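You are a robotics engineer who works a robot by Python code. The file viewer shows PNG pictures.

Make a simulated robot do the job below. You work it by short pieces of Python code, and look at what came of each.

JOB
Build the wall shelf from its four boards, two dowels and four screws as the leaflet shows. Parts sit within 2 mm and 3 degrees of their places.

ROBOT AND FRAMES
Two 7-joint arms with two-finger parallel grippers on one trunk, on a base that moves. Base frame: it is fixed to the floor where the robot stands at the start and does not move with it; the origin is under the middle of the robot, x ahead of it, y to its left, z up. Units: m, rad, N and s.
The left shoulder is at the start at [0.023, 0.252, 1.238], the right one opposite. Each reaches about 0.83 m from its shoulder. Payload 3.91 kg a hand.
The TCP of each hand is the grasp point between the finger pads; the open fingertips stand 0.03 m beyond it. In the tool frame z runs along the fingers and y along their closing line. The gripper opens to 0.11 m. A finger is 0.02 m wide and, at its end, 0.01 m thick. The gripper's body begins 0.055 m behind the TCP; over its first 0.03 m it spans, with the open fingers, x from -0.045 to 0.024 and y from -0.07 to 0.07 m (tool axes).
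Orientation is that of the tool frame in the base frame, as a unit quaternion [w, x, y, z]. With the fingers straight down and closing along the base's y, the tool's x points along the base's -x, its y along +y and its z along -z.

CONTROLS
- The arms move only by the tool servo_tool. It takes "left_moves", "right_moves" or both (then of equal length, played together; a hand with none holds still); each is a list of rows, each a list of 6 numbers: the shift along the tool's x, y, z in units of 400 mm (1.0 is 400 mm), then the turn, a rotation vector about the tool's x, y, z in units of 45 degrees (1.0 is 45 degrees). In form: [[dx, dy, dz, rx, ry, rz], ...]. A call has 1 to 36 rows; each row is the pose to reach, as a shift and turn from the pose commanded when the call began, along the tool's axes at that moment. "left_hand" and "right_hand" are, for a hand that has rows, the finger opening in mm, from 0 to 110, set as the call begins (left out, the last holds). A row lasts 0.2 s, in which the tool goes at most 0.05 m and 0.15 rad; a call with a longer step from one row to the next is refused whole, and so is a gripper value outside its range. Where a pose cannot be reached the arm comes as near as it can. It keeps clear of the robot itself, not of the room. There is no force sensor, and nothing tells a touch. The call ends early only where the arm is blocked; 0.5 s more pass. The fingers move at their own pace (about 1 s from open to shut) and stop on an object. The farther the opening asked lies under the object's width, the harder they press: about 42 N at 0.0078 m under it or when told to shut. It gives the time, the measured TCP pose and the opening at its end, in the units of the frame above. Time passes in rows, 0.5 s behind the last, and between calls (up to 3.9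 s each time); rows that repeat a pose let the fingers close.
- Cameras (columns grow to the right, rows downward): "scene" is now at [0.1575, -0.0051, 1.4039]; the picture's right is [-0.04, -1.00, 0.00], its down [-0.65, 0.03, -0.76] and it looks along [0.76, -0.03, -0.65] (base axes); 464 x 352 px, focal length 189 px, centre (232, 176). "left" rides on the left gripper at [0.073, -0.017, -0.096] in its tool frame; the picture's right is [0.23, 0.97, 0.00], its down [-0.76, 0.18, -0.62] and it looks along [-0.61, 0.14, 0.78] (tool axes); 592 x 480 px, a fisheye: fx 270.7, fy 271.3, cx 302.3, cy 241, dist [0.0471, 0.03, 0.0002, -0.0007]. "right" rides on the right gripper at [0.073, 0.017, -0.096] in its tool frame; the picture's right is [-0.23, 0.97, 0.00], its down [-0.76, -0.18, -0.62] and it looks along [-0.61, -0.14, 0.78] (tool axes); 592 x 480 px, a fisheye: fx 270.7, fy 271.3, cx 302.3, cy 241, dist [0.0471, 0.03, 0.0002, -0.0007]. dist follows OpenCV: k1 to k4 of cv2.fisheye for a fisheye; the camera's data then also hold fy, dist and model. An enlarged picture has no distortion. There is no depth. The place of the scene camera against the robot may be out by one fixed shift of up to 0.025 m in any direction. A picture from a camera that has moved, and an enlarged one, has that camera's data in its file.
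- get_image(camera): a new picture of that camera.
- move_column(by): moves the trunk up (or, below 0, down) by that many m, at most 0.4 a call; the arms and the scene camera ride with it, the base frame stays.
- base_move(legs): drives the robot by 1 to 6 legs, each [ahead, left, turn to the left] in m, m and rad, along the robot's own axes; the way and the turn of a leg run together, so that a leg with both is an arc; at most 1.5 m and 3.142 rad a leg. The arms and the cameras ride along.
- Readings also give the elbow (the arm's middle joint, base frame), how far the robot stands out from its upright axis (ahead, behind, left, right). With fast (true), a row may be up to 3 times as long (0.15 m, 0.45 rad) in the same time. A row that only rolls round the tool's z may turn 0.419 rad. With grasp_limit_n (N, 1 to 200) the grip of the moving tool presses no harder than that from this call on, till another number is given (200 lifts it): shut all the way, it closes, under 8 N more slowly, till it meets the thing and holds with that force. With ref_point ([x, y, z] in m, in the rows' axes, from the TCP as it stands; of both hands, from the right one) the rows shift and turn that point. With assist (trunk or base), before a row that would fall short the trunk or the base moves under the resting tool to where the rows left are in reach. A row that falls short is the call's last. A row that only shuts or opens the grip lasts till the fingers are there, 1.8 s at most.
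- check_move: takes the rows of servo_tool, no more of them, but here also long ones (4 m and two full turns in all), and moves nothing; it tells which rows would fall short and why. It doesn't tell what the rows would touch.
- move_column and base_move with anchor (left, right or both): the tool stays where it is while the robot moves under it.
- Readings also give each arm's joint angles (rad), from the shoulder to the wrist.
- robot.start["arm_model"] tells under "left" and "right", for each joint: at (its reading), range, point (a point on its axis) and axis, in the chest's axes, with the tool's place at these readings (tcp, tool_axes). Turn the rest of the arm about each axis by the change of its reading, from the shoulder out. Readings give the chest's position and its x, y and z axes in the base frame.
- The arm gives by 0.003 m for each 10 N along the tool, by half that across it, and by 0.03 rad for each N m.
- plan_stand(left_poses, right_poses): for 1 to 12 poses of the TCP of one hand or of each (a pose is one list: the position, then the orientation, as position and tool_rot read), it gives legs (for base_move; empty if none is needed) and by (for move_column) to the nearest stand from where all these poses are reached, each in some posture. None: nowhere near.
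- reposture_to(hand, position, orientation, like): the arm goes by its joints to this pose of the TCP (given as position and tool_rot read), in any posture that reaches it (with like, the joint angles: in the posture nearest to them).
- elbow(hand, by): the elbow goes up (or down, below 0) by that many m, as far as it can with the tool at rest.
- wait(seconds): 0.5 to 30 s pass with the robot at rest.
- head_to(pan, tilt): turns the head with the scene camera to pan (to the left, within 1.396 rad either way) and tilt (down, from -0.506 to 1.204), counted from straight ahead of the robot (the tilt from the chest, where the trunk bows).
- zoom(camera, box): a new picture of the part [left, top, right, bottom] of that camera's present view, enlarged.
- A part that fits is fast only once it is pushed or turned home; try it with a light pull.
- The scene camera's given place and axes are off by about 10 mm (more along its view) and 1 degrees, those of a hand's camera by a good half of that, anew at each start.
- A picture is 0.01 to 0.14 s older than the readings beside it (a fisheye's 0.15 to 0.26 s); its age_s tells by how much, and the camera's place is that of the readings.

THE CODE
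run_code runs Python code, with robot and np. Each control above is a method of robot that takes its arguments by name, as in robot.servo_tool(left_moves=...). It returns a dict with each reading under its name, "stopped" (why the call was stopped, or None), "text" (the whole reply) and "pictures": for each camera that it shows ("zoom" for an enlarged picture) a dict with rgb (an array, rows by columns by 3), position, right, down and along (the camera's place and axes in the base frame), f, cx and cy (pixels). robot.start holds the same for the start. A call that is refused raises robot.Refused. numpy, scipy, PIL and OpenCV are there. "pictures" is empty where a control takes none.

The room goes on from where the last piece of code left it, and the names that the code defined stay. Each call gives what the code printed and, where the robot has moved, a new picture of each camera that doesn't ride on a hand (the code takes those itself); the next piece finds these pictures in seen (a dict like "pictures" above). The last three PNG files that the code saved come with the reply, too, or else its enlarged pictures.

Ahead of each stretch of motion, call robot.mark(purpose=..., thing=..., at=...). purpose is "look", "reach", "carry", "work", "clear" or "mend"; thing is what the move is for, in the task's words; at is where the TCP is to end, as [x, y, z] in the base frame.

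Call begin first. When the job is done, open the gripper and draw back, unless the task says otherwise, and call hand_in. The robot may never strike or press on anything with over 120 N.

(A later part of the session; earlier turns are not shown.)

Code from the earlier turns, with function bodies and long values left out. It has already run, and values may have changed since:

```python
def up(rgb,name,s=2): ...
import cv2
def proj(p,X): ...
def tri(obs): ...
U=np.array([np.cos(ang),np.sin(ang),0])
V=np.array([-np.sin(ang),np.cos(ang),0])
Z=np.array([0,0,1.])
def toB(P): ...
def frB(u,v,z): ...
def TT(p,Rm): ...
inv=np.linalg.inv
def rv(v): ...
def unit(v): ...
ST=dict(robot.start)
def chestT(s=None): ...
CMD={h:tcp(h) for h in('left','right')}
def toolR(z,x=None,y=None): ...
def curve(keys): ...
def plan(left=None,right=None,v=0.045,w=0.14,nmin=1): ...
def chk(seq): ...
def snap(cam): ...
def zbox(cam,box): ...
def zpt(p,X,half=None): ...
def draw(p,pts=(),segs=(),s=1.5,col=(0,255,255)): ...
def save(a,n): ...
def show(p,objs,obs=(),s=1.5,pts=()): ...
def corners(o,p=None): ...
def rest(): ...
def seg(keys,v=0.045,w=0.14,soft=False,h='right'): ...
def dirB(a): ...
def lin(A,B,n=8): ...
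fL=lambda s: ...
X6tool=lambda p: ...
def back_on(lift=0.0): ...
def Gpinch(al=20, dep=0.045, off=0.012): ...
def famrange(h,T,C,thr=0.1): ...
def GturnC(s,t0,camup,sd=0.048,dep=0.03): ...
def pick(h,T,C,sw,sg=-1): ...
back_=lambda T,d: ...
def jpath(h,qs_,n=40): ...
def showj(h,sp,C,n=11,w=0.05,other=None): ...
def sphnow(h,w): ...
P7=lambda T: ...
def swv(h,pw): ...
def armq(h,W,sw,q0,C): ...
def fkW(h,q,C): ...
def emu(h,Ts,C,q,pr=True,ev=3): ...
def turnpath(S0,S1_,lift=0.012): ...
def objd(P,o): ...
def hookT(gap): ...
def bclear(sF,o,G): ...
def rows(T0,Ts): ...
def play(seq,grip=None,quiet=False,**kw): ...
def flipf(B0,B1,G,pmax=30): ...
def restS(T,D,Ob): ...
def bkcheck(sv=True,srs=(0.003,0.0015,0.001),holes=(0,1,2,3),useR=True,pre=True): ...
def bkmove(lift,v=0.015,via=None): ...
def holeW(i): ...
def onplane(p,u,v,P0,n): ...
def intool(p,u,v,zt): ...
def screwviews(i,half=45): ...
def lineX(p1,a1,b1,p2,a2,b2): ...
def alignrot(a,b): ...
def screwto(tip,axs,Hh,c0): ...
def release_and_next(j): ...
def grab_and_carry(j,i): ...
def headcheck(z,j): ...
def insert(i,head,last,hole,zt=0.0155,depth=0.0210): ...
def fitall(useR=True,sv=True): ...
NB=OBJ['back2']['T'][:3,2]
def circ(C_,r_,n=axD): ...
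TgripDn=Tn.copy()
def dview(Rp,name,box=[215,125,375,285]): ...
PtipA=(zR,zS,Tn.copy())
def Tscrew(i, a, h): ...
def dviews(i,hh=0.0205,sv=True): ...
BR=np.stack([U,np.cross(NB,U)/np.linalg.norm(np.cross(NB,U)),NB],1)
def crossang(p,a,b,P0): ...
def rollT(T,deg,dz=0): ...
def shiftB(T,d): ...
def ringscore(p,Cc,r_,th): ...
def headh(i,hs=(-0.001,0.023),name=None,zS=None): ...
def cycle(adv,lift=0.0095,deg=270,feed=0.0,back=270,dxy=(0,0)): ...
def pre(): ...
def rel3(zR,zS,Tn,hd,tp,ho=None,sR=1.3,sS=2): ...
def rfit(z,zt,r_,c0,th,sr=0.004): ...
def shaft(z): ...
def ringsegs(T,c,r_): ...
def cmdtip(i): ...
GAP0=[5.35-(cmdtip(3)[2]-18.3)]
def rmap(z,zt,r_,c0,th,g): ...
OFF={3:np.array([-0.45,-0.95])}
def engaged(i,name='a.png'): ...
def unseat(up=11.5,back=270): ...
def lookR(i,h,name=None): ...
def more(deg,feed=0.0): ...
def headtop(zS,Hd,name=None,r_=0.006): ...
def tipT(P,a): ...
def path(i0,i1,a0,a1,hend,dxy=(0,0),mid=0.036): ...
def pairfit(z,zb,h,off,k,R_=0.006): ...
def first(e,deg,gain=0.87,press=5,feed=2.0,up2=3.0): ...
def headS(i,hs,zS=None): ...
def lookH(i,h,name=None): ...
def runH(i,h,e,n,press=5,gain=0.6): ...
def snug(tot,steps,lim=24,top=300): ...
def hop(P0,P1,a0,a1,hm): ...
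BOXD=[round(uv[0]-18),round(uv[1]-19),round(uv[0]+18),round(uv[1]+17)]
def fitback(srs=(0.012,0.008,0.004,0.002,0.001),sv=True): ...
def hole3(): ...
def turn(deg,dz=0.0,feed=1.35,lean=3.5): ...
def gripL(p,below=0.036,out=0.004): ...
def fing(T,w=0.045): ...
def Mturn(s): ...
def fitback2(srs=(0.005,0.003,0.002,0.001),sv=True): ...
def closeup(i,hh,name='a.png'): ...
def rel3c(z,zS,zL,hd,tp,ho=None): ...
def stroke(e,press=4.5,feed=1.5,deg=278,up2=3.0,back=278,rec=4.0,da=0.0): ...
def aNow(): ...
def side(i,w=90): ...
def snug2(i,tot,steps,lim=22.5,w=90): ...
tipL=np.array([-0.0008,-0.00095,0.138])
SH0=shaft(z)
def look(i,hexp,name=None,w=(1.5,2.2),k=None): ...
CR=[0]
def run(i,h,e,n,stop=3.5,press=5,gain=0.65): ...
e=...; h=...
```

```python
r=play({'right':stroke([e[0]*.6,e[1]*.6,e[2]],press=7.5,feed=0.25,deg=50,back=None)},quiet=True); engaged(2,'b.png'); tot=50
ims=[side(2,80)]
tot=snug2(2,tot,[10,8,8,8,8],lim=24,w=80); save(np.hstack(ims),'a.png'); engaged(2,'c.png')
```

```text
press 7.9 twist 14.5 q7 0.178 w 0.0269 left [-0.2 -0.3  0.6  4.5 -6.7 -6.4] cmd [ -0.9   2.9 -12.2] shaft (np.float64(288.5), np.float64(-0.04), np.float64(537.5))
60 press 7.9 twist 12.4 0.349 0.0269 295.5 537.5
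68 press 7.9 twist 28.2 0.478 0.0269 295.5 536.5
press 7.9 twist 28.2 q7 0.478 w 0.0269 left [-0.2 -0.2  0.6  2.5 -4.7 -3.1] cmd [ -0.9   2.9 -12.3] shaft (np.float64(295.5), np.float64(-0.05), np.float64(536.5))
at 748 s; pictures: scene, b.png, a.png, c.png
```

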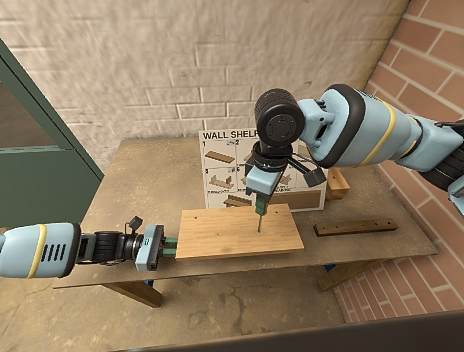

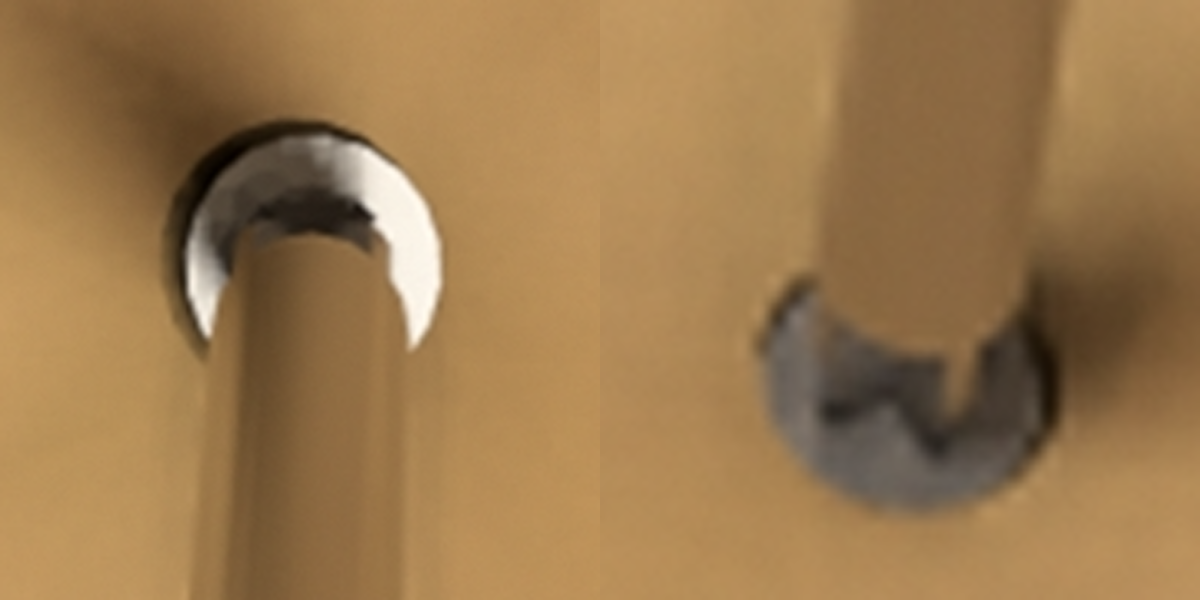

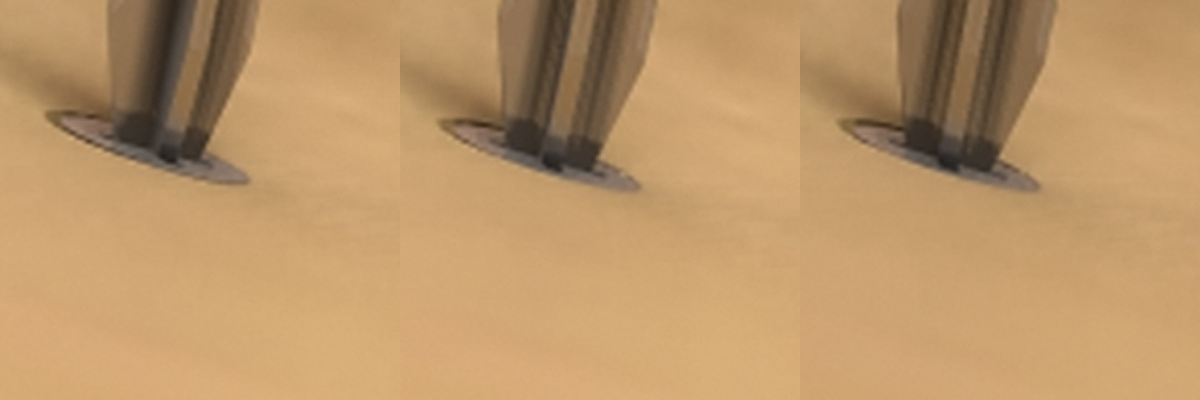

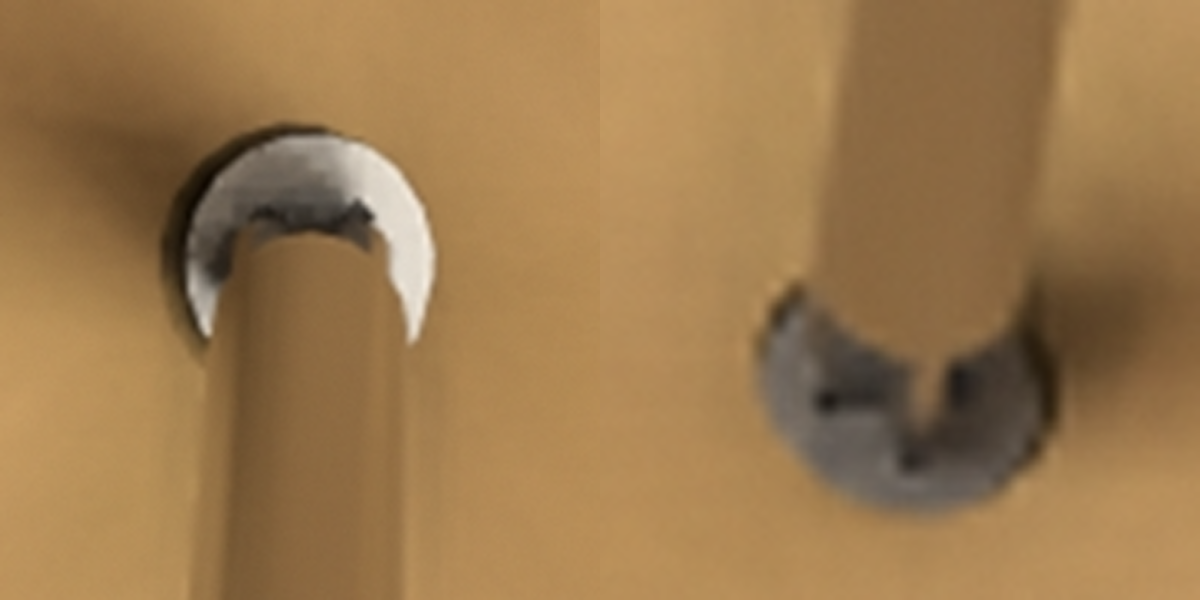

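```python
r,p_,tw=more(4); print(p_,tw,ST['right_joint angles'][6],ST['right_width']); engaged(2,'a.png')
```

```text
9.583436053410074 26.229704523266893 0.552 0.0269
press 9.6 twist 26.2 q7 0.552 w 0.0269 left [-0.3 -0.3  0.6  6.4 -5.7 -4.9] cmd [ -0.9   2.9 -12.3] shaft (np.float64(294.5), np.float64(-0.05), np.float64(535.5))
at 749 s; pictures: scene, a.png
```

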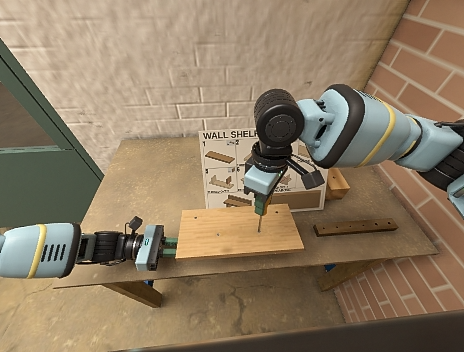

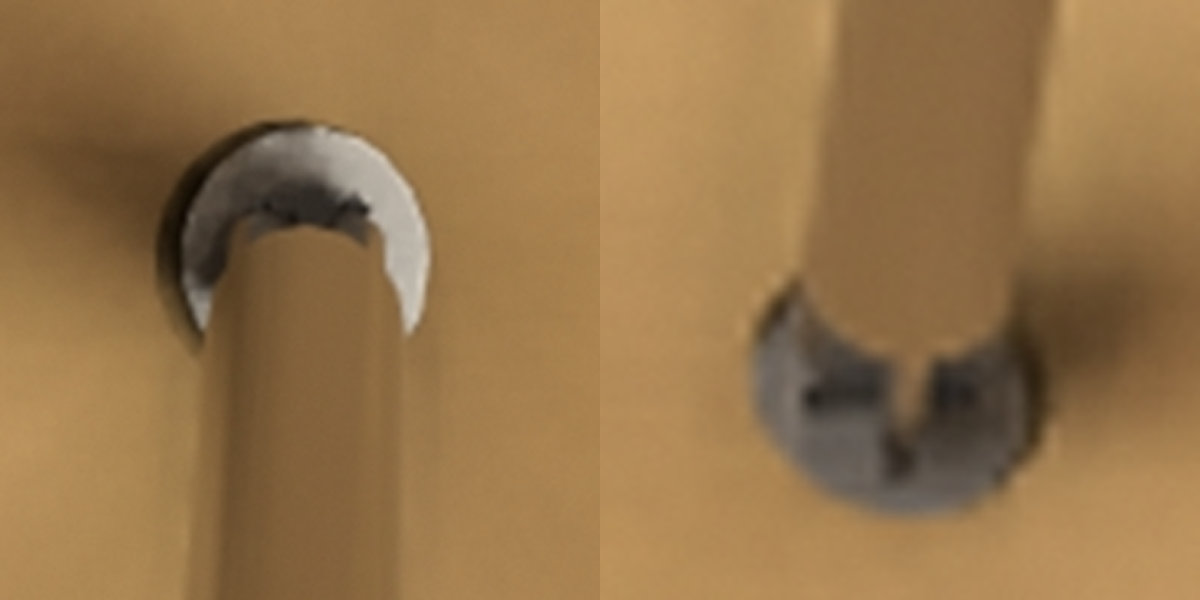

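```python
holeD=(TgripDn@np.r_[-0.0018,0.001,0.0,1])[:3]; zD=TgripDn[:3,2]; holeD=holeD+zD*(0.869-holeD[2])/zD[2]; print('by grip',toB(holeD))
zR0,zS0,Tn0=PtipA; Xh,res=tri([(zR0,468/1.5,326/1.5),(zS0,333/2,568/2)]); print('by pictures',toB(Xh),res); holeD=Xh
RD=toolR(-Z,x=dirB(-15)); ThD=TT(holeD+Z*0.016-RD@tipL,RD); TbD=TT(np.r_[holeD[:2],0.8065]-RD@tipL,RD)
T0=CMD['right'].copy(); Ta=rollT(T0,-2,-0.008); Tb_=rollT(T0,-2,-0.022)
K0=TT(Tb_[:3,3]+NB*0.02+U*0.03,Tb_[:3,:3]); K2=TT(frB(0.77,0.11,1.105),toolR(-unit(Z+NB),x=dirB(-30))); K1=TT(frB(0.895,0.18,1.07),toolR(-Z,x=dirB(-20))); K3=TT(ThD[:3,3]+Z*0.016-V*0.012,RD)
sq=[Ta]+seg([Tb_,K0,K2,K1,K3,ThD],soft=True); sq.insert(1,Tb_); print(len(sq)); chk({'right':sq+lin(ThD,TbD,3)}); out=emu('right',sq+lin(ThD,TbD,3),chestT(),ST['right_joint angles'],ev=2)
print([tuple(toB(T[:3,:3]@tipL+T[:3,3]).round(3).tolist()) for T in sq[::2]])
S=snap('scene'); zz=zpt(S,frB(0.913,0.31,0.94),30); save(draw(zz,pts=[frB(0.913,0.355,z_) for z_ in(0.98,0.99,1.0,1.01)]+[holeD],s=2),'a.png')
```

```text
by grip [0.9101 0.269  0.869 ]
by pictures [0.9116 0.2672 0.8686] [0.0002, 0.0002]
16
every row is in reach
0 e0.0000 [ 1.6   0.55 -1.38  2.    1.59 -1.74  0.54] sw 79 elb [0.88 0.03 1.19] [0.164 0.24  0.227]
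2 e0.0000 [ 1.63  0.58 -1.34  2.01  1.65 -1.77  0.52] sw 79 elb [0.9  0.02 1.21] [0.174 0.25  0.216]
4 e0.0000 [ 1.67  0.78 -1.28  2.05  1.7  -1.82  0.33] sw 79 elb [ 0.95 -0.01  1.22] [0.18  0.264 0.162]
6 e0.0000 [ 1.65  0.98 -1.25  2.02  1.66 -1.83  0.02] sw 79 elb [ 1.   -0.06  1.23] [0.161 0.193 0.113]
8 e0.0000 [ 1.62  1.12 -1.25  1.89  1.59 -1.79 -0.35] sw 80 elb [ 1.03 -0.1   1.23] [0.128 0.125 0.086]
10 e0.0000 [ 1.59  1.11 -1.27  1.63  1.49 -1.71 -0.71] sw 81 elb [ 1.02 -0.09  1.22] [0.083 0.055 0.089]
12 e0.0000 [ 1.59  0.93 -1.3   1.27  1.43 -1.65 -0.96] sw 81 elb [ 0.99 -0.05  1.21] [0.046 0.012 0.125]
14 e0.0000 [ 1.58  0.88 -1.31  1.19  1.41 -1.62 -1.  ] sw 81 elb [ 0.98 -0.04  1.2 ] [0.039 0.005 0.136]
16 e0.0000 [ 1.53  0.87 -1.32  1.17  1.4  -1.57 -1.01] sw 82 elb [ 0.97 -0.04  1.19] [ 0.026 -0.002  0.138]
18 e0.0000 [ 1.45  0.85 -1.34  1.12  1.39 -1.47 -1.03] sw 84 elb [ 0.97 -0.04  1.17] [ 0.006 -0.005  0.144]
[(0.586, 0.056, 0.913), (0.601, 0.059, 0.937), (0.672, 0.071, 0.966), (0.755, 0.097, 0.968), (0.836, 0.131, 0.956), (0.897, 0.187, 0.93), (0.912, 0.253, 0.903), (0.912, 0.267, 0.885)]
at 749 s; pictures: scene, a.png
```

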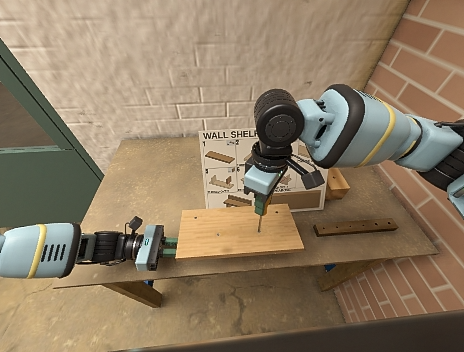

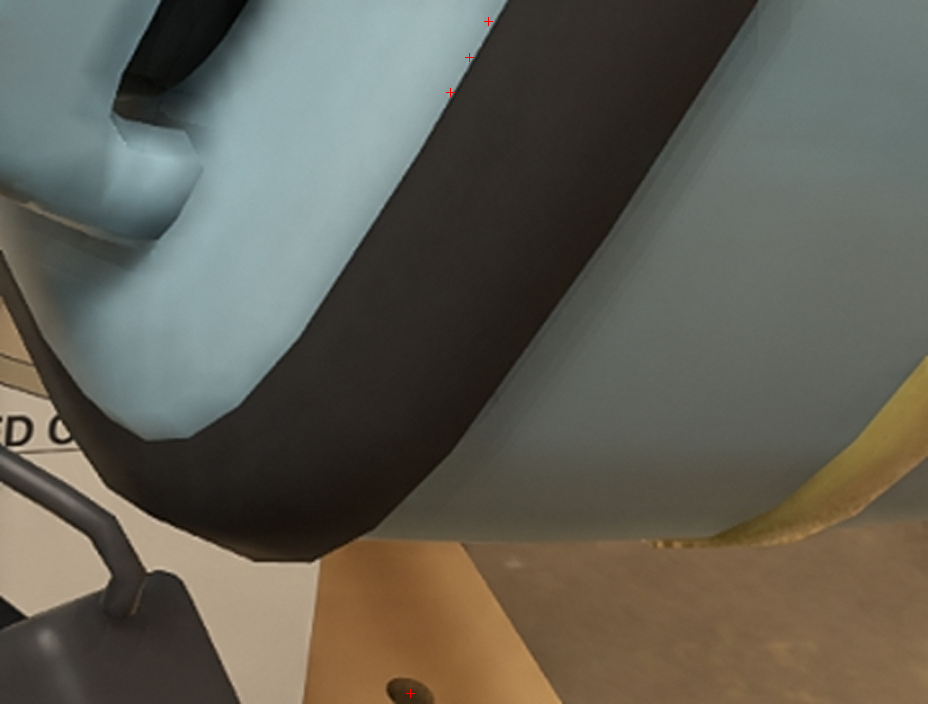

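```python
robot.mark(purpose='carry',thing='screwdriver back to its block',at=list(TbD[:3,3]))
r=play({'right':sq}); rest()
Rp=snap('right'); S=snap('scene'); Tn=X6tool(Rp); tp=(Tn@np.r_[tipL,1])[:3]
zR=zpt(Rp,(tp+holeD)/2,18); zS=zpt(S,(tp+holeD)/2,13)
save(np.hstack([draw(zR,pts=[tp,holeD],s=1.3)[:704],draw(zS,pts=[tp,holeD],s=2)]),'a.png')
zz=zpt(S,frB(0.913,0.31,1.0),35); save(draw(zz,pts=[frB(0.913,0.355,z_) for z_ in(0.98,0.99,1.0,1.01)],s=2),'b.png'); save(draw(Rp,pts=[frB(0.913,0.355,z_) for z_ in(0.98,0.99,1.0,1.01)],s=1.6),'c.png')
```

```text
right B [0.913  0.2649 1.0225] err [ 0.3 -1.5 -0.1  2.6  1.2  0.2] w 0.0269 elb [ 0.977 -0.038  1.209] q [1.618, 0.892, -1.386, 1.197, 1.456, -1.587, -0.998]
at 753 s; pictures: scene, a.png, b.png, c.png
```

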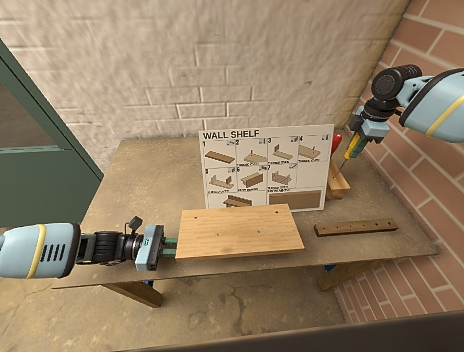

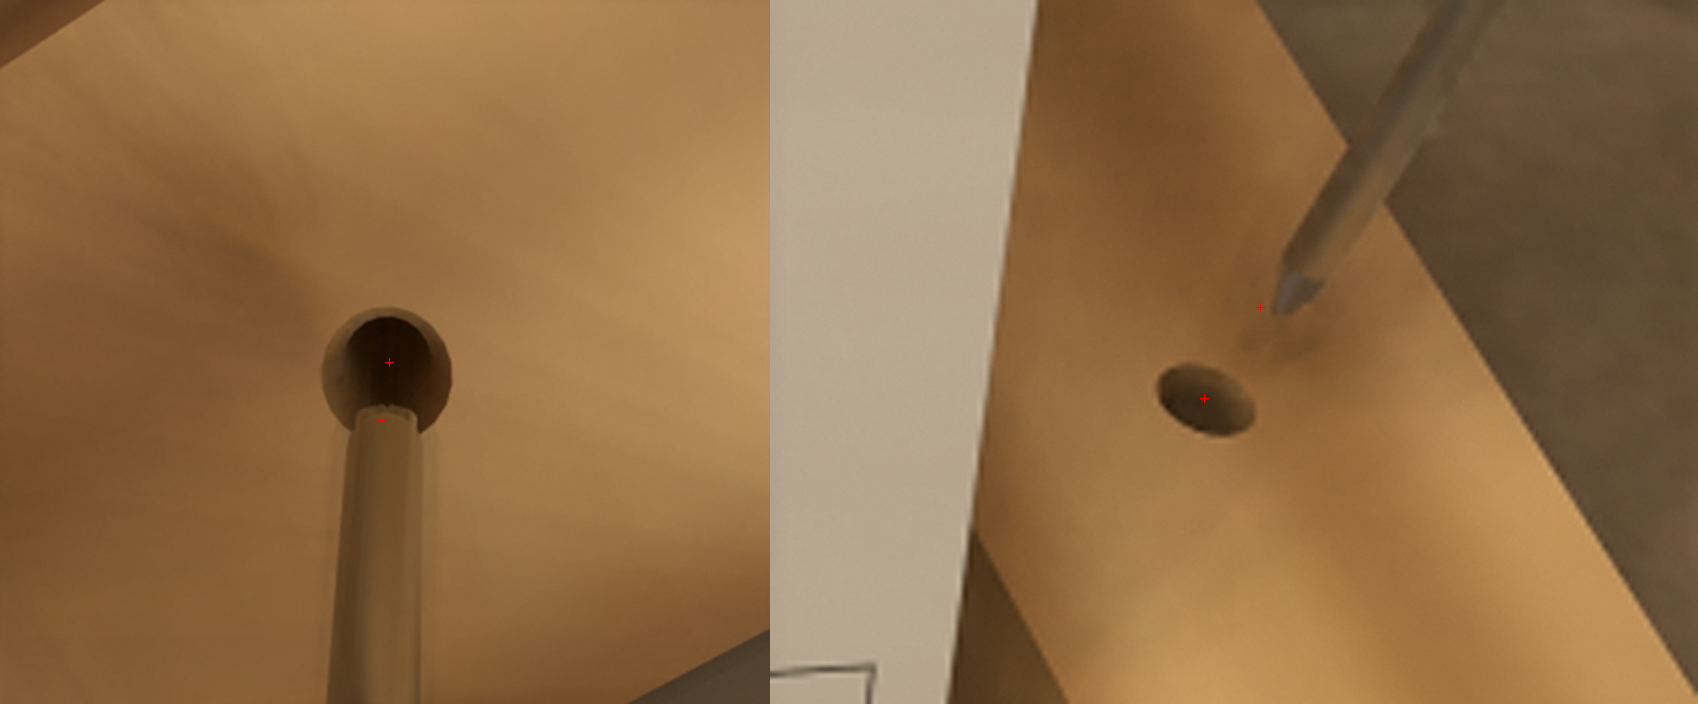

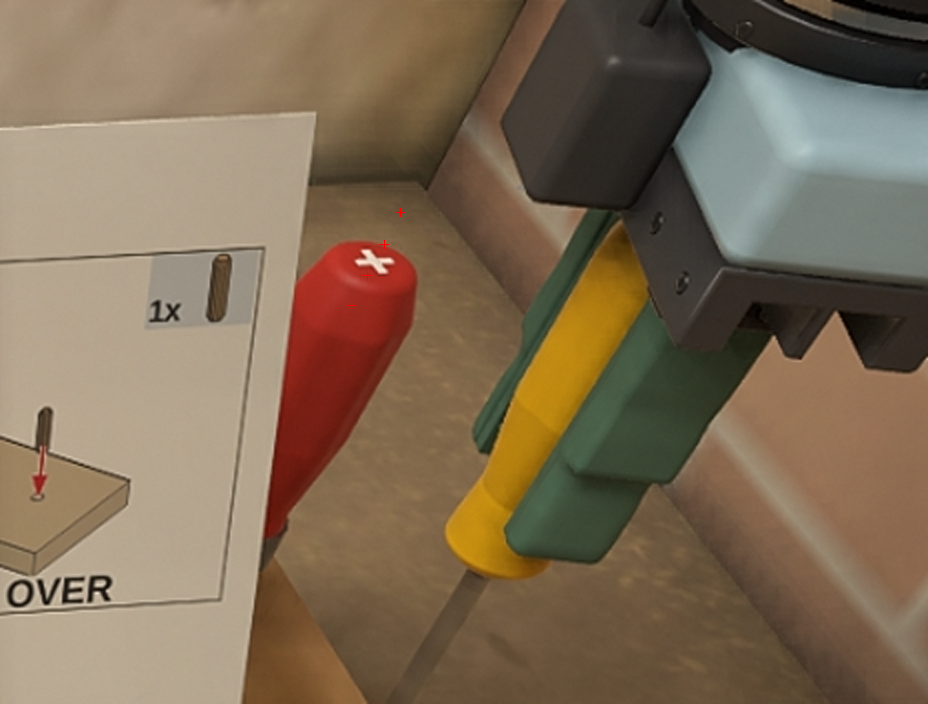

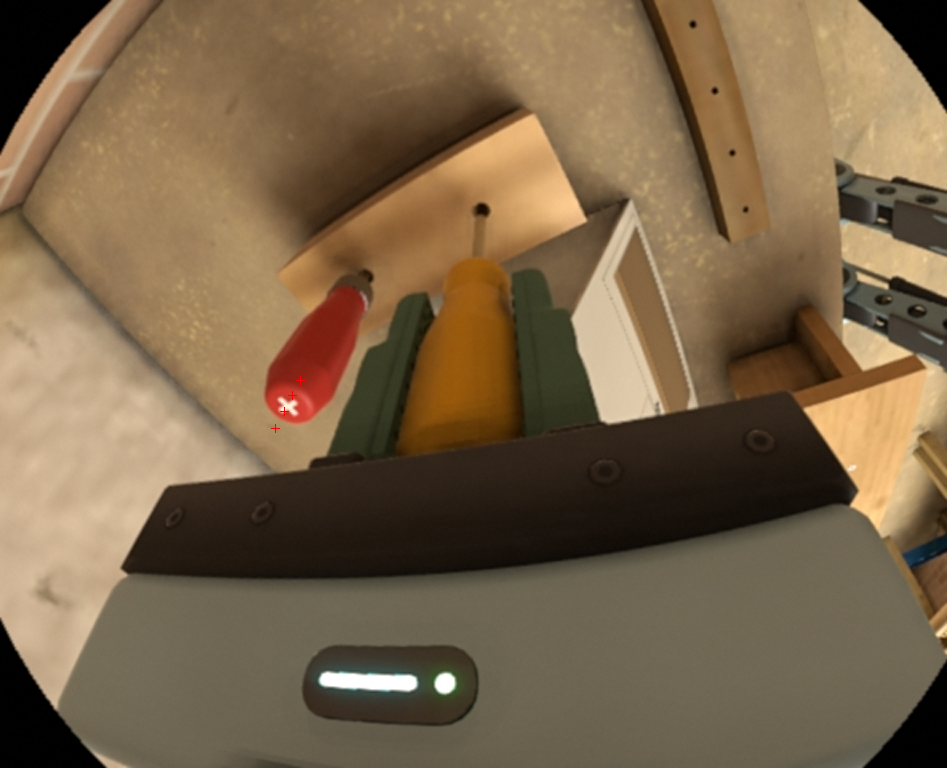

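```python
Hh,r1=tri([(zR,387/1.3,375/1.3),(zS,436/2,400/2)]); Tp,r2=tri([(zR,386/1.3,419/1.3),(zS,505/2,314/2)]); dd=Hh-Tp; print(dd@U*1000,dd@V*1000,dd[2]*1000,r1,r2,(inv(Tn)@np.r_[Tp,1])[:3]*1000)
# the depth at which it stood: tip below the hole's rim, by the same kind of measure
Tp0,_=tri([(zR0,460/1.5,486/1.5),(zS0,458/2,357/2)]); depth=0.100-(Tp0-Xh)[2]; print('depth',depth)
T0=CMD['right'].copy(); sh_=np.r_[dd[:2]*0.8,0]; T1=TT(T0[:3,3]+sh_+Z*(dd[2]+0.004),T0[:3,:3]); T2=TT(T0[:3,3]+sh_+Z*(dd[2]-0.012),T0[:3,:3]); T3=TT(T0[:3,3]+sh_+Z*(dd[2]-depth+0.0005),T0[:3,:3])
print(toB(T3[:3,3]))
if np.linalg.norm(dd[:2])<0.003:
    r=play({'right':lin(T0,T1,2)+lin(T1,T2,2)+seg([T2,T3],v=0.018,soft=True)}); rest()
    Rp=snap('right'); S=snap('scene'); up(zpt(S,frB(0.913,0.30,0.97),35)['rgb'],'a.png',2); up(Rp['rgb'],'b.png',1.5)
```

```text
-0.9642061702880392 0.8038803019515149 -15.915379656799233 [0.0006, 0.0006] [0.0006, 0.0006] [ -0.1168  -0.0762 137.2822]
depth 0.06416727316626195
[0.9114 0.2667 0.943 ]
right B [0.9105 0.2664 0.9433] err [-0.9  0.   0.3  2.6  1.2  0.2] w 0.0269 elb [ 0.969 -0.032  1.174] q [1.48, 0.853, -1.391, 1.133, 1.414, -1.443, -1.021]
at 756 s; pictures: scene, a.png, b.png
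```

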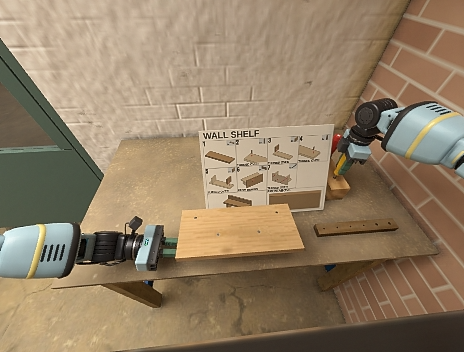

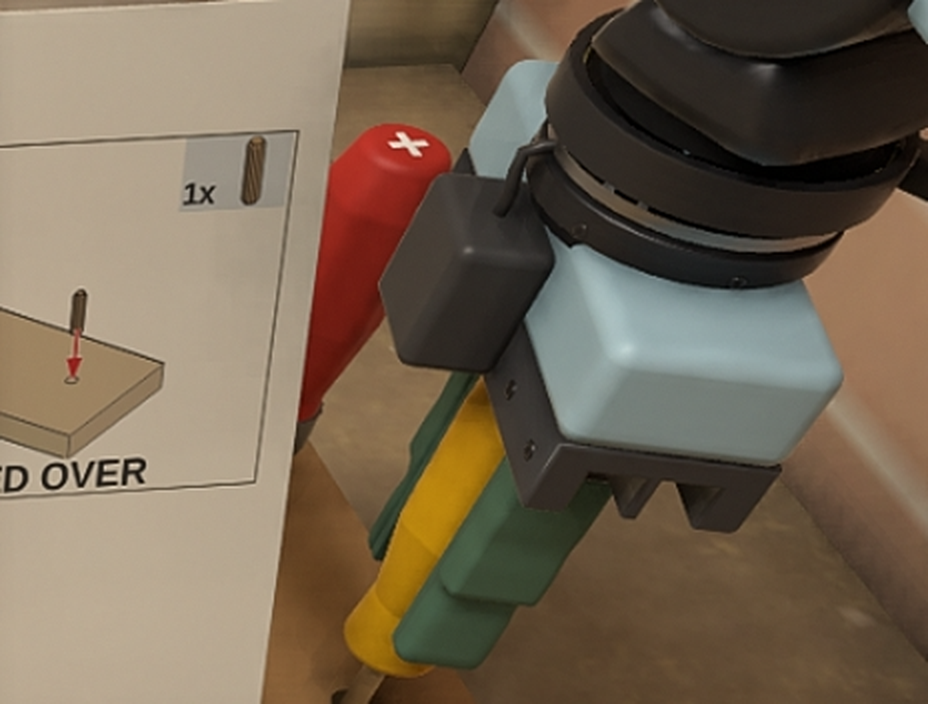

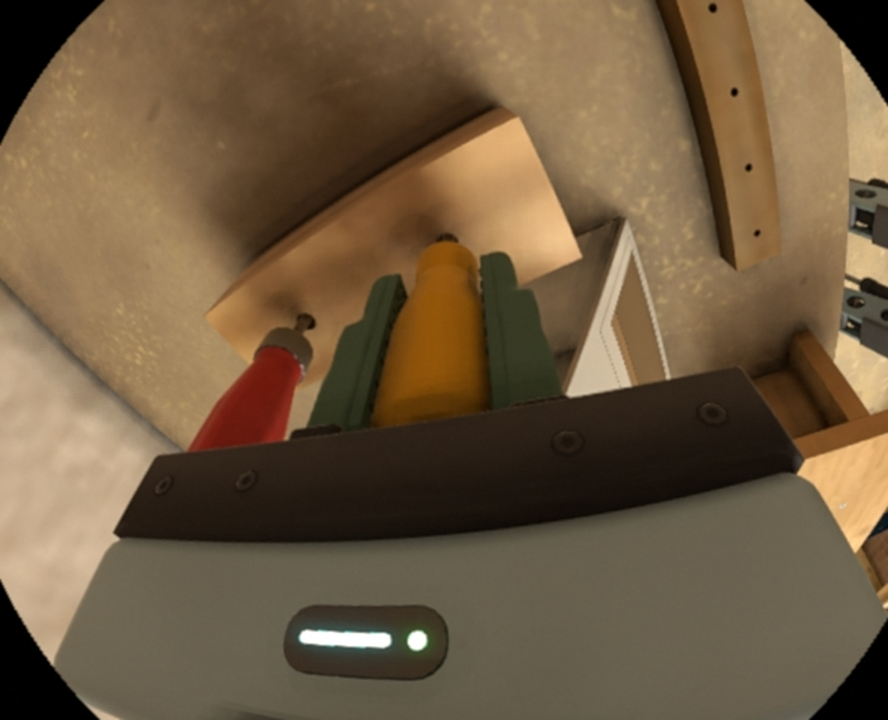

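```python
R0=CMD['right'].copy(); L0=CMD['left'].copy()
R1=TT(R0[:3,3]+Z*0.075,R0[:3,:3]); R2=TT(R0[:3,3]+Z*0.112-V*0.02,R0[:3,:3]); R3=TT(frB(0.87,0.10,1.06),toolR(-Z,x=dirB(-10)))
L1=TT(L0[:3,3]-U*0.045,L0[:3,:3]); L2=TT(L0[:3,3]-U*0.095+Z*0.03-V*0.01,rv(Z*np.radians(8))@L0[:3,:3])
seq=plan(left=[L1,L2],right=[R1,R2,R3],v=0.035); seq={'left':[L0.copy()]*2+seq['left'],'right':[R0.copy()]*2+seq['right']}; chk(seq)
print([tuple(toB(T[:3,3]).round(3).tolist()) for T in seq['right']]); out=emu('left',seq['left'],chestT(),ST['left_joint angles'],ev=4); out=emu('right',seq['right'],chestT(),ST['right_joint angles'],ev=4)
```

```text
every row is in reach
[(0.911, 0.267, 0.943), (0.911, 0.267, 0.943), (0.911, 0.267, 0.956), (0.911, 0.27, 0.982), (0.911, 0.268, 1.015), (0.911, 0.253, 1.045), (0.909, 0.232, 1.069), (0.901, 0.201, 1.074), (0.892, 0.169, 1.07), (0.882, 0.139, 1.064), (0.875, 0.117, 1.061), (0.871, 0.105, 1.06), (0.87, 0.101, 1.06), (0.87, 0.1, 1.06)]
0 e0.0000 [ 1.4   0.81 -2.17  1.66 -2.78 -0.71  0.62] sw 119 elb [ 0.01 -0.06  1.13] [0.101 0.53  0.779]
4 e0.0000 [ 1.41  0.85 -2.2   1.64 -2.81 -0.78  0.63] sw 123 elb [-0.   -0.06  1.14] [0.114 0.556 0.807]
8 e0.0000 [ 1.45  1.   -2.22  1.7  -2.81 -0.8   0.63] sw 125 elb [-0.03 -0.1   1.16] [0.155 0.604 0.851]
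12 e0.0000 [ 1.47  1.09 -2.23  1.77 -2.81 -0.78  0.63] sw 126 elb [-0.05 -0.12  1.17] [0.179 0.626 0.868]
13 e0.0000 [ 1.47  1.09 -2.23  1.77 -2.81 -0.78  0.63] sw 126 elb [-0.05 -0.12  1.17] [0.179 0.627 0.868]
0 e0.0000 [ 1.48  0.86 -1.39  1.14  1.41 -1.44 -1.02] sw 87 elb [ 0.97 -0.03  1.18] [ 0.005 -0.006  0.142]
4 e0.0000 [ 1.59  0.89 -1.37  1.19  1.44 -1.58 -1.  ] sw 83 elb [ 0.98 -0.03  1.21] [0.033 0.002 0.135]
8 e0.0000 [ 1.63  1.16 -1.32  1.72  1.53 -1.69 -0.79] sw 83 elb [ 1.03 -0.1   1.23] [0.092 0.069 0.081]
12 e0.0000 [ 1.59  1.3  -1.32  2.02  1.55 -1.65 -0.66] sw 86 elb [ 1.05 -0.15  1.23] [0.139 0.124 0.06 ]
13 e0.0000 [ 1.59  1.3  -1.32  2.03  1.55 -1.65 -0.66] sw 86 elb [ 1.05 -0.15  1.23] [0.14  0.125 0.059]
at 756 s; pictures: scene
```

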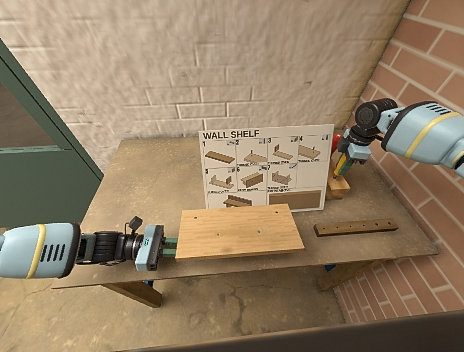

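```python
Rs=[TT(R0[:3,3]+Z*d_,R0[:3,:3]) for d_ in(0,0,0.012,0.036,0.066,0.095)]
Rs+=seg([Rs[-1],TT(R0[:3,3]+Z*0.115-V*0.025,R0[:3,:3]),R3],v=0.04,soft=True)
fL=curve([L0,L1,L2]); n=len(Rs)-2; Ls=[L0.copy()]*2+[fL(s*s*(3-2*s)) for s in np.linspace(0,1,n+1)[1:]]
seq={'left':Ls,'right':Rs}; chk(seq)
robot.mark(purpose='clear',thing='screwdriver and finished shelf',at=list(R3[:3,3]))
r=play(seq,grip={'left':48,'right':48}); rest()
Rp=snap('right'); Lp=snap('left'); S=snap('scene'); up(Rp['rgb'],'a.png',1.6); up(Lp['rgb'],'b.png',1.6); up(zbox('scene',[160,110,420,307])['rgb'],'c.png',2.4)
```

```text
every row is in reach
left B [0.2731 0.0407 0.8937] err [ 0.5 -0.5 -0.3  4.1  1.4 -2.4] w 0.0477 elb [-0.05  -0.118  1.171] q [1.478, 1.087, -2.229, 1.763, -2.808, -0.778, 0.627]
right B [0.8698 0.0996 1.0617] err [-0.3 -0.3  1.7  3.8 -1.2 -4.8] w 0.0478 elb [ 1.053 -0.15   1.228] q [1.587, 1.302, -1.323, 2.03, 1.55, -1.646, -0.654]
at 760 s; pictures: scene, a.png, b.png, c.png
```

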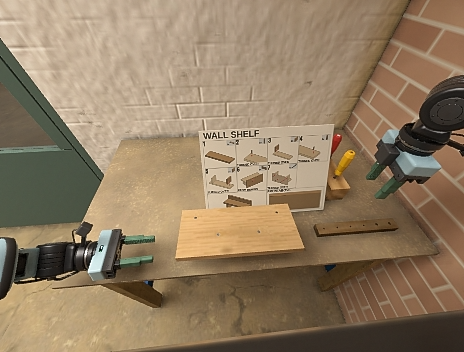

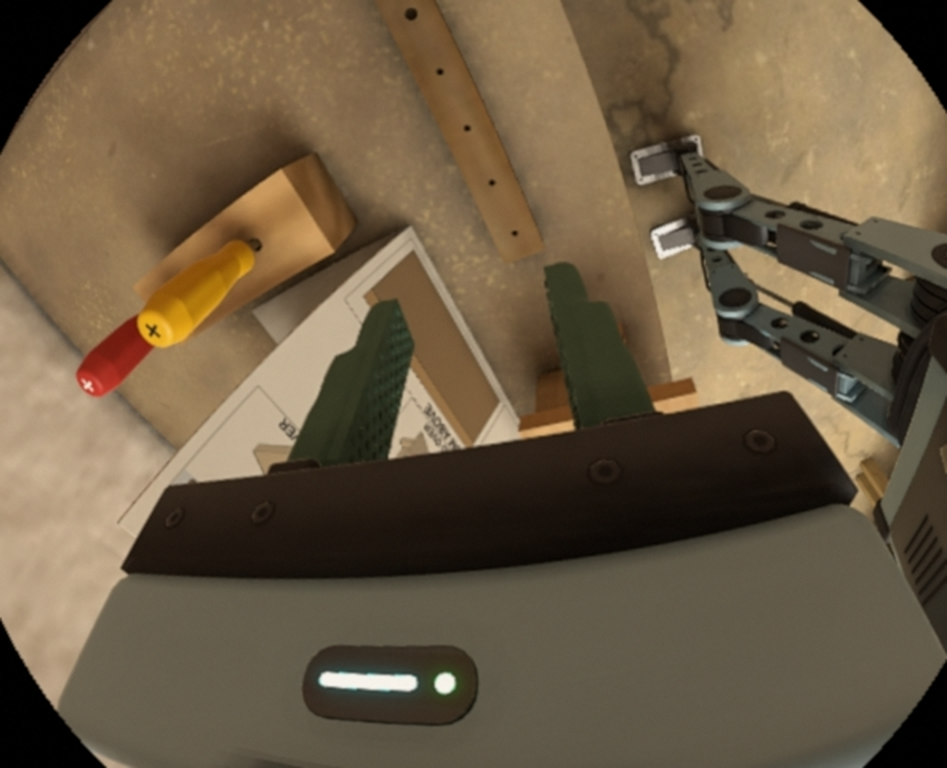

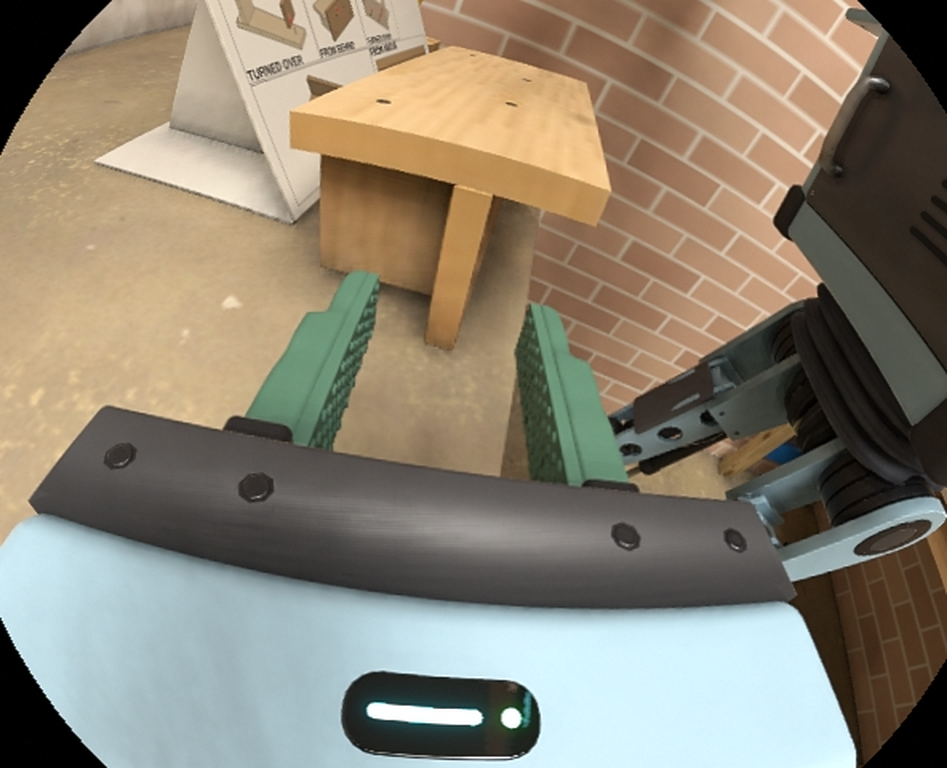

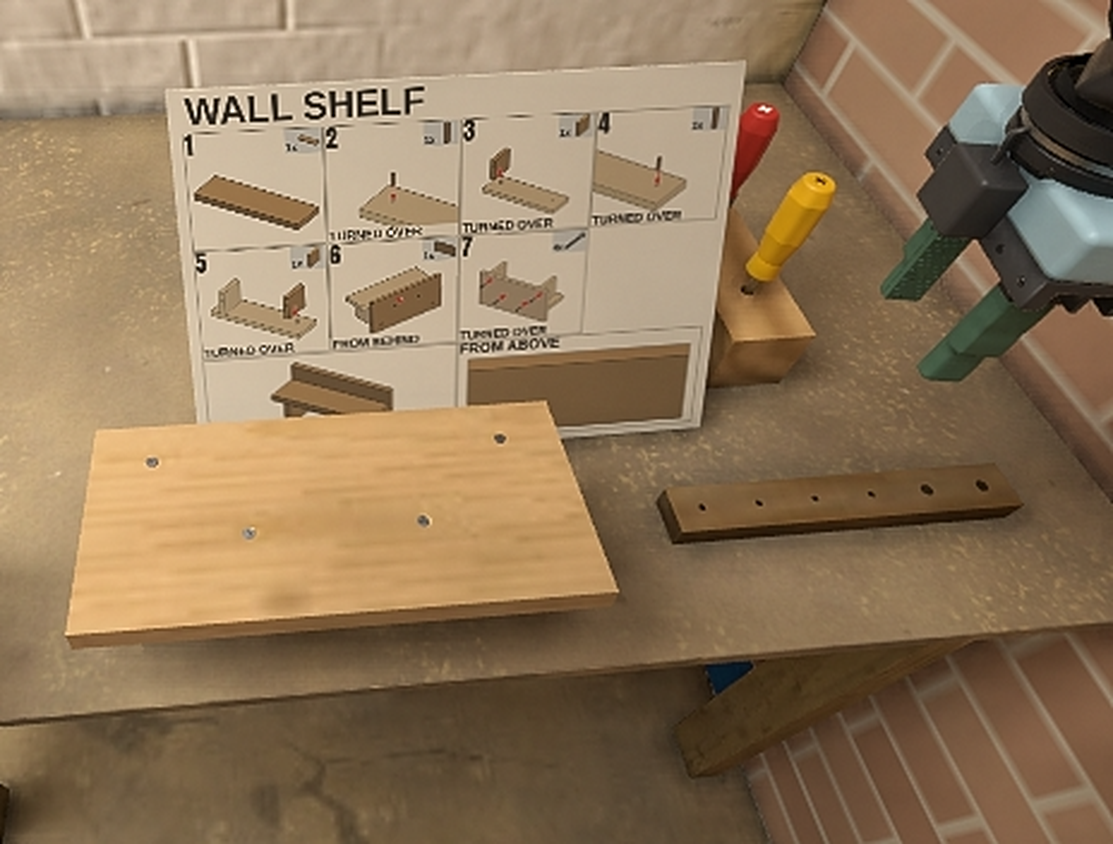

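```python
fitback2((0.005,0.003,0.002,0.001),sv=False)
Lp=snap('left'); z1=zbox('left',[175,60,345,230]); save(np.hstack([draw(z1,s=1.3),show(z1,['back2','shelf6'],s=1.3)]),'a.png')
ims=[]
for i in range(4):
    zz=zpt(Lp,holeW(i),18); u,v=proj(zz,holeW(i)).astype(int); w=[100,80,55,50][i]; ims.append(cv2.resize(zz['rgb'][max(0,v-w):v+w,u-w:u+w],(360,360),interpolation=cv2.INTER_CUBIC))
S=snap('scene'); im2=[]
for i in range(4):
    zz=zpt(S,holeW(i),13); u,v=proj(zz,holeW(i)).astype(int); im2.append(cv2.resize(zz['rgb'][v-45:v+45,u-45:u+45],(360,360),interpolation=cv2.INTER_CUBIC))
save(np.vstack([np.hstack(ims),np.hstack(im2)]),'b.png')
z2=zbox('right',[318,185,442,285]); save(np.hstack([draw(z2,s=1.3),show(z2,['back2','shelf6'],s=1.3)]),'c.png')
print(toB(corners('shelf6')).round(3)[[0,1,4,5]])
```

```text
[0.1, 0.1, 0.2, 0.2, 0.1] [0.3, 0.4, 0.1, 0.2] moved [ 2.9   3.35 -0.17  0.02 -0.15  0.13]
[[0.372 0.051 0.799]
 [0.372 0.033 0.801]
 [0.692 0.051 0.8  ]
 [0.692 0.034 0.802]]
at 760 s; pictures: a.png, b.png, c.png
```

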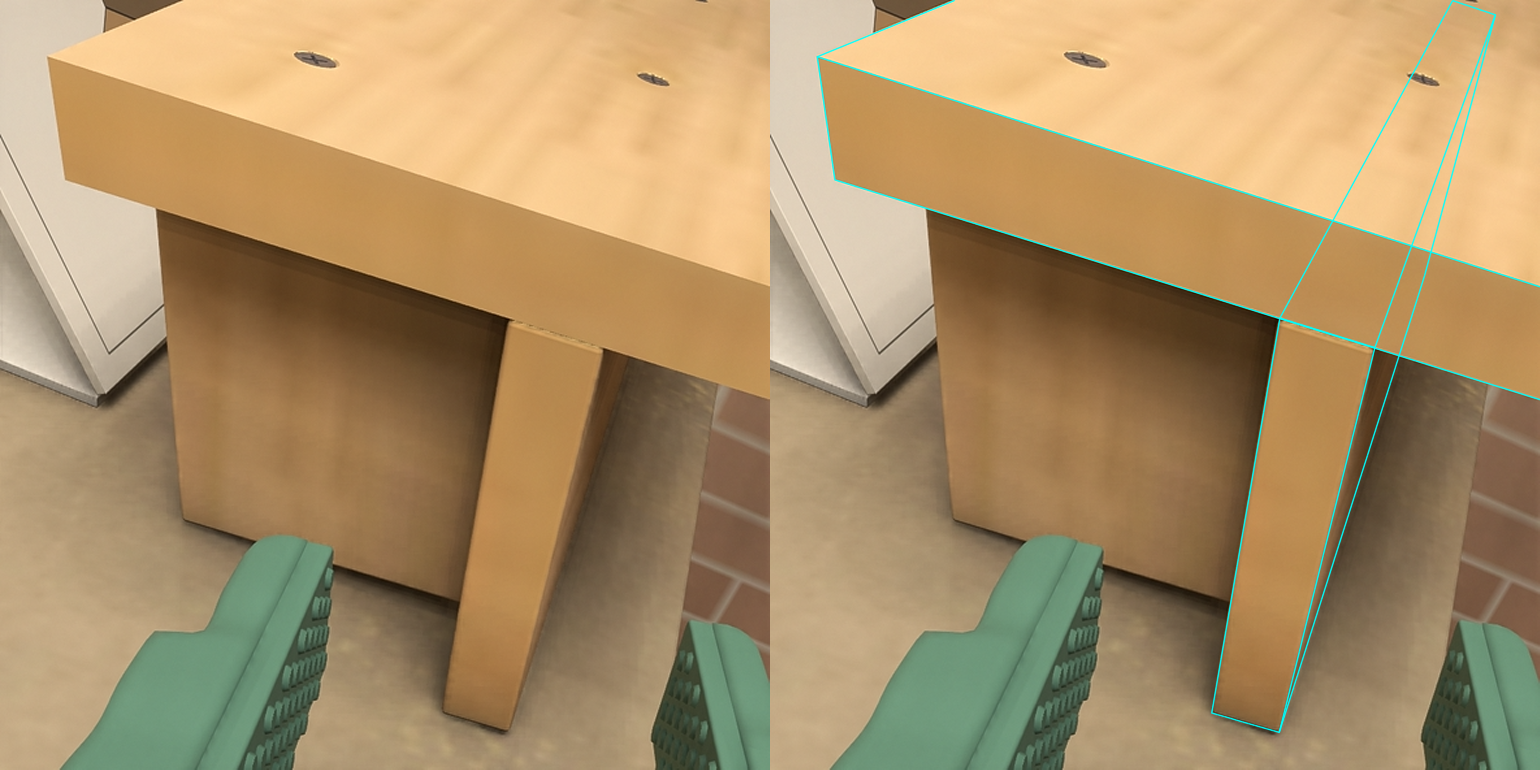

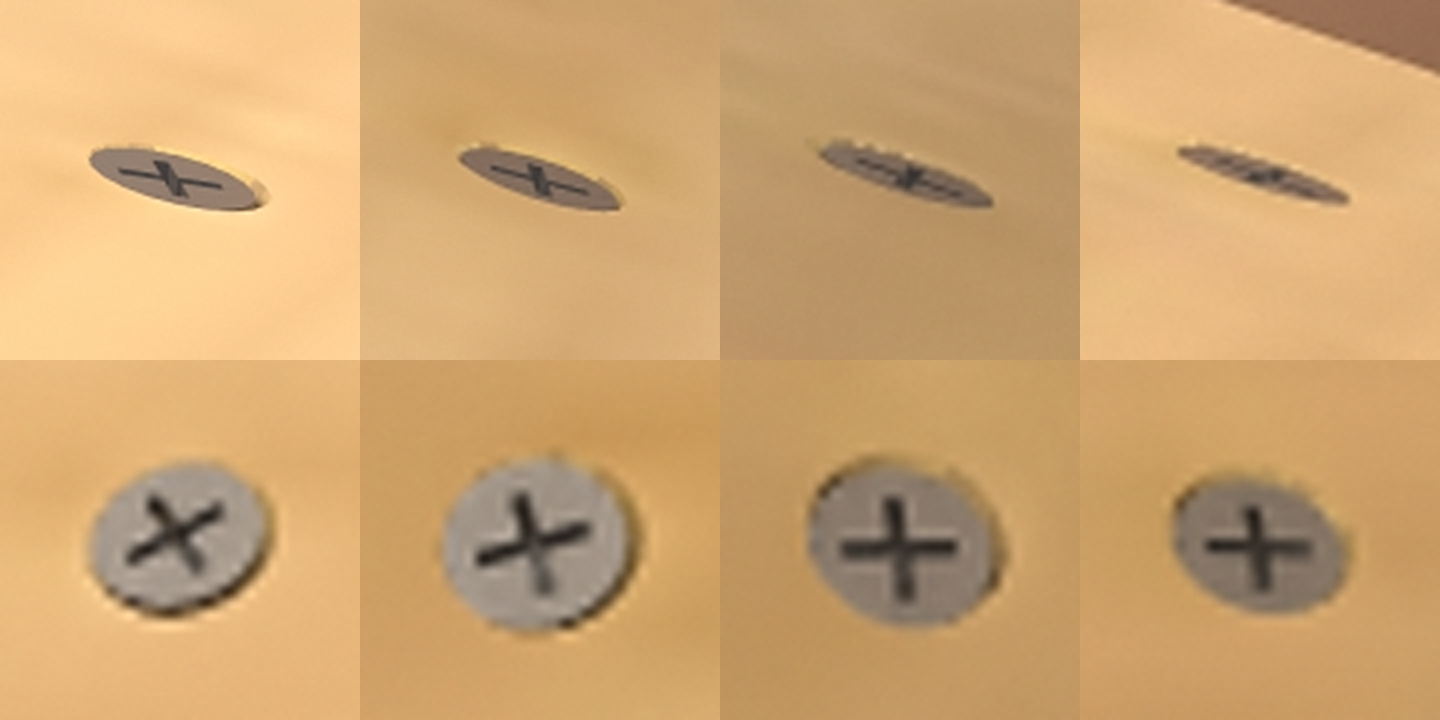

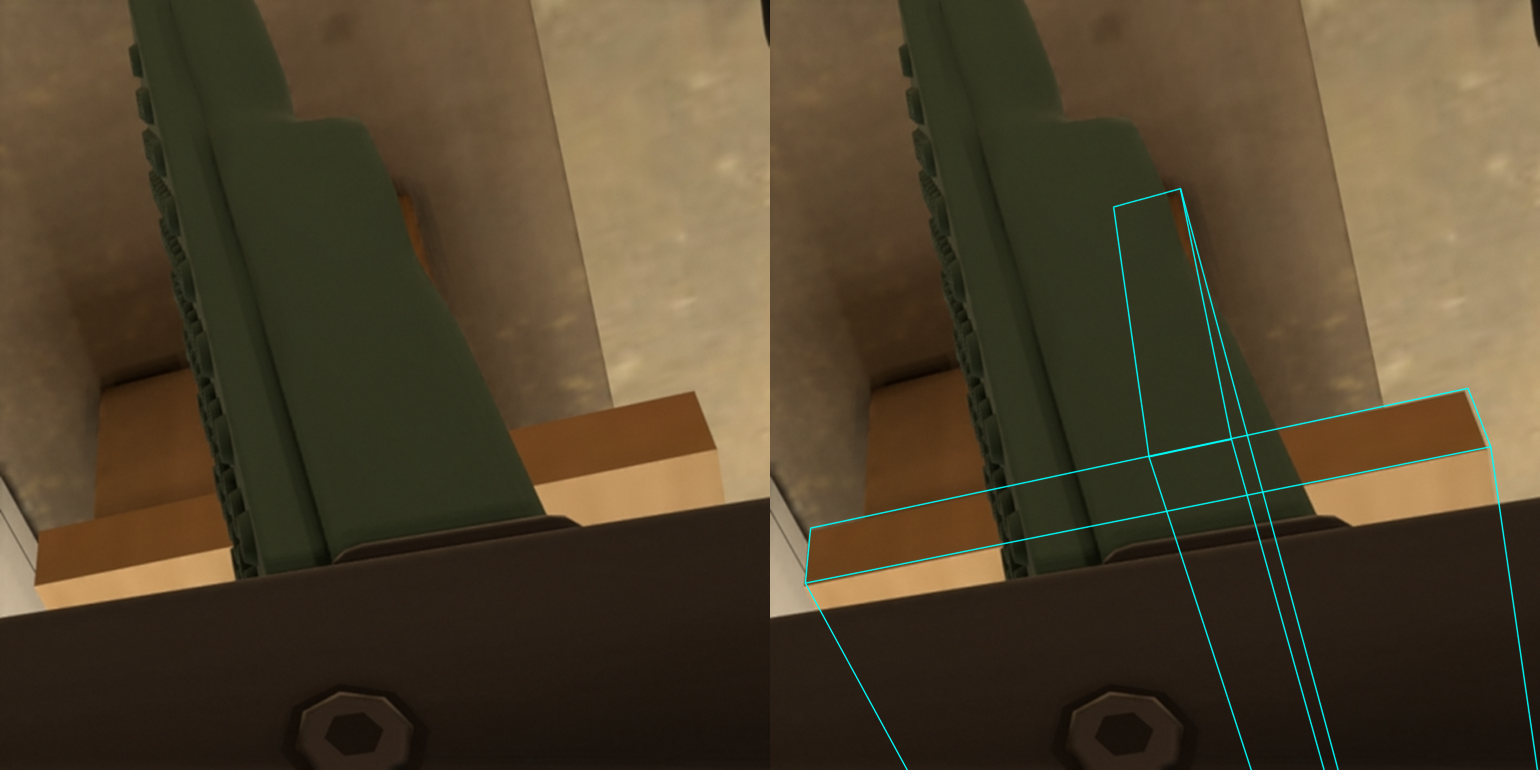

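Request:
hand_in()

```text
Handed in.
```

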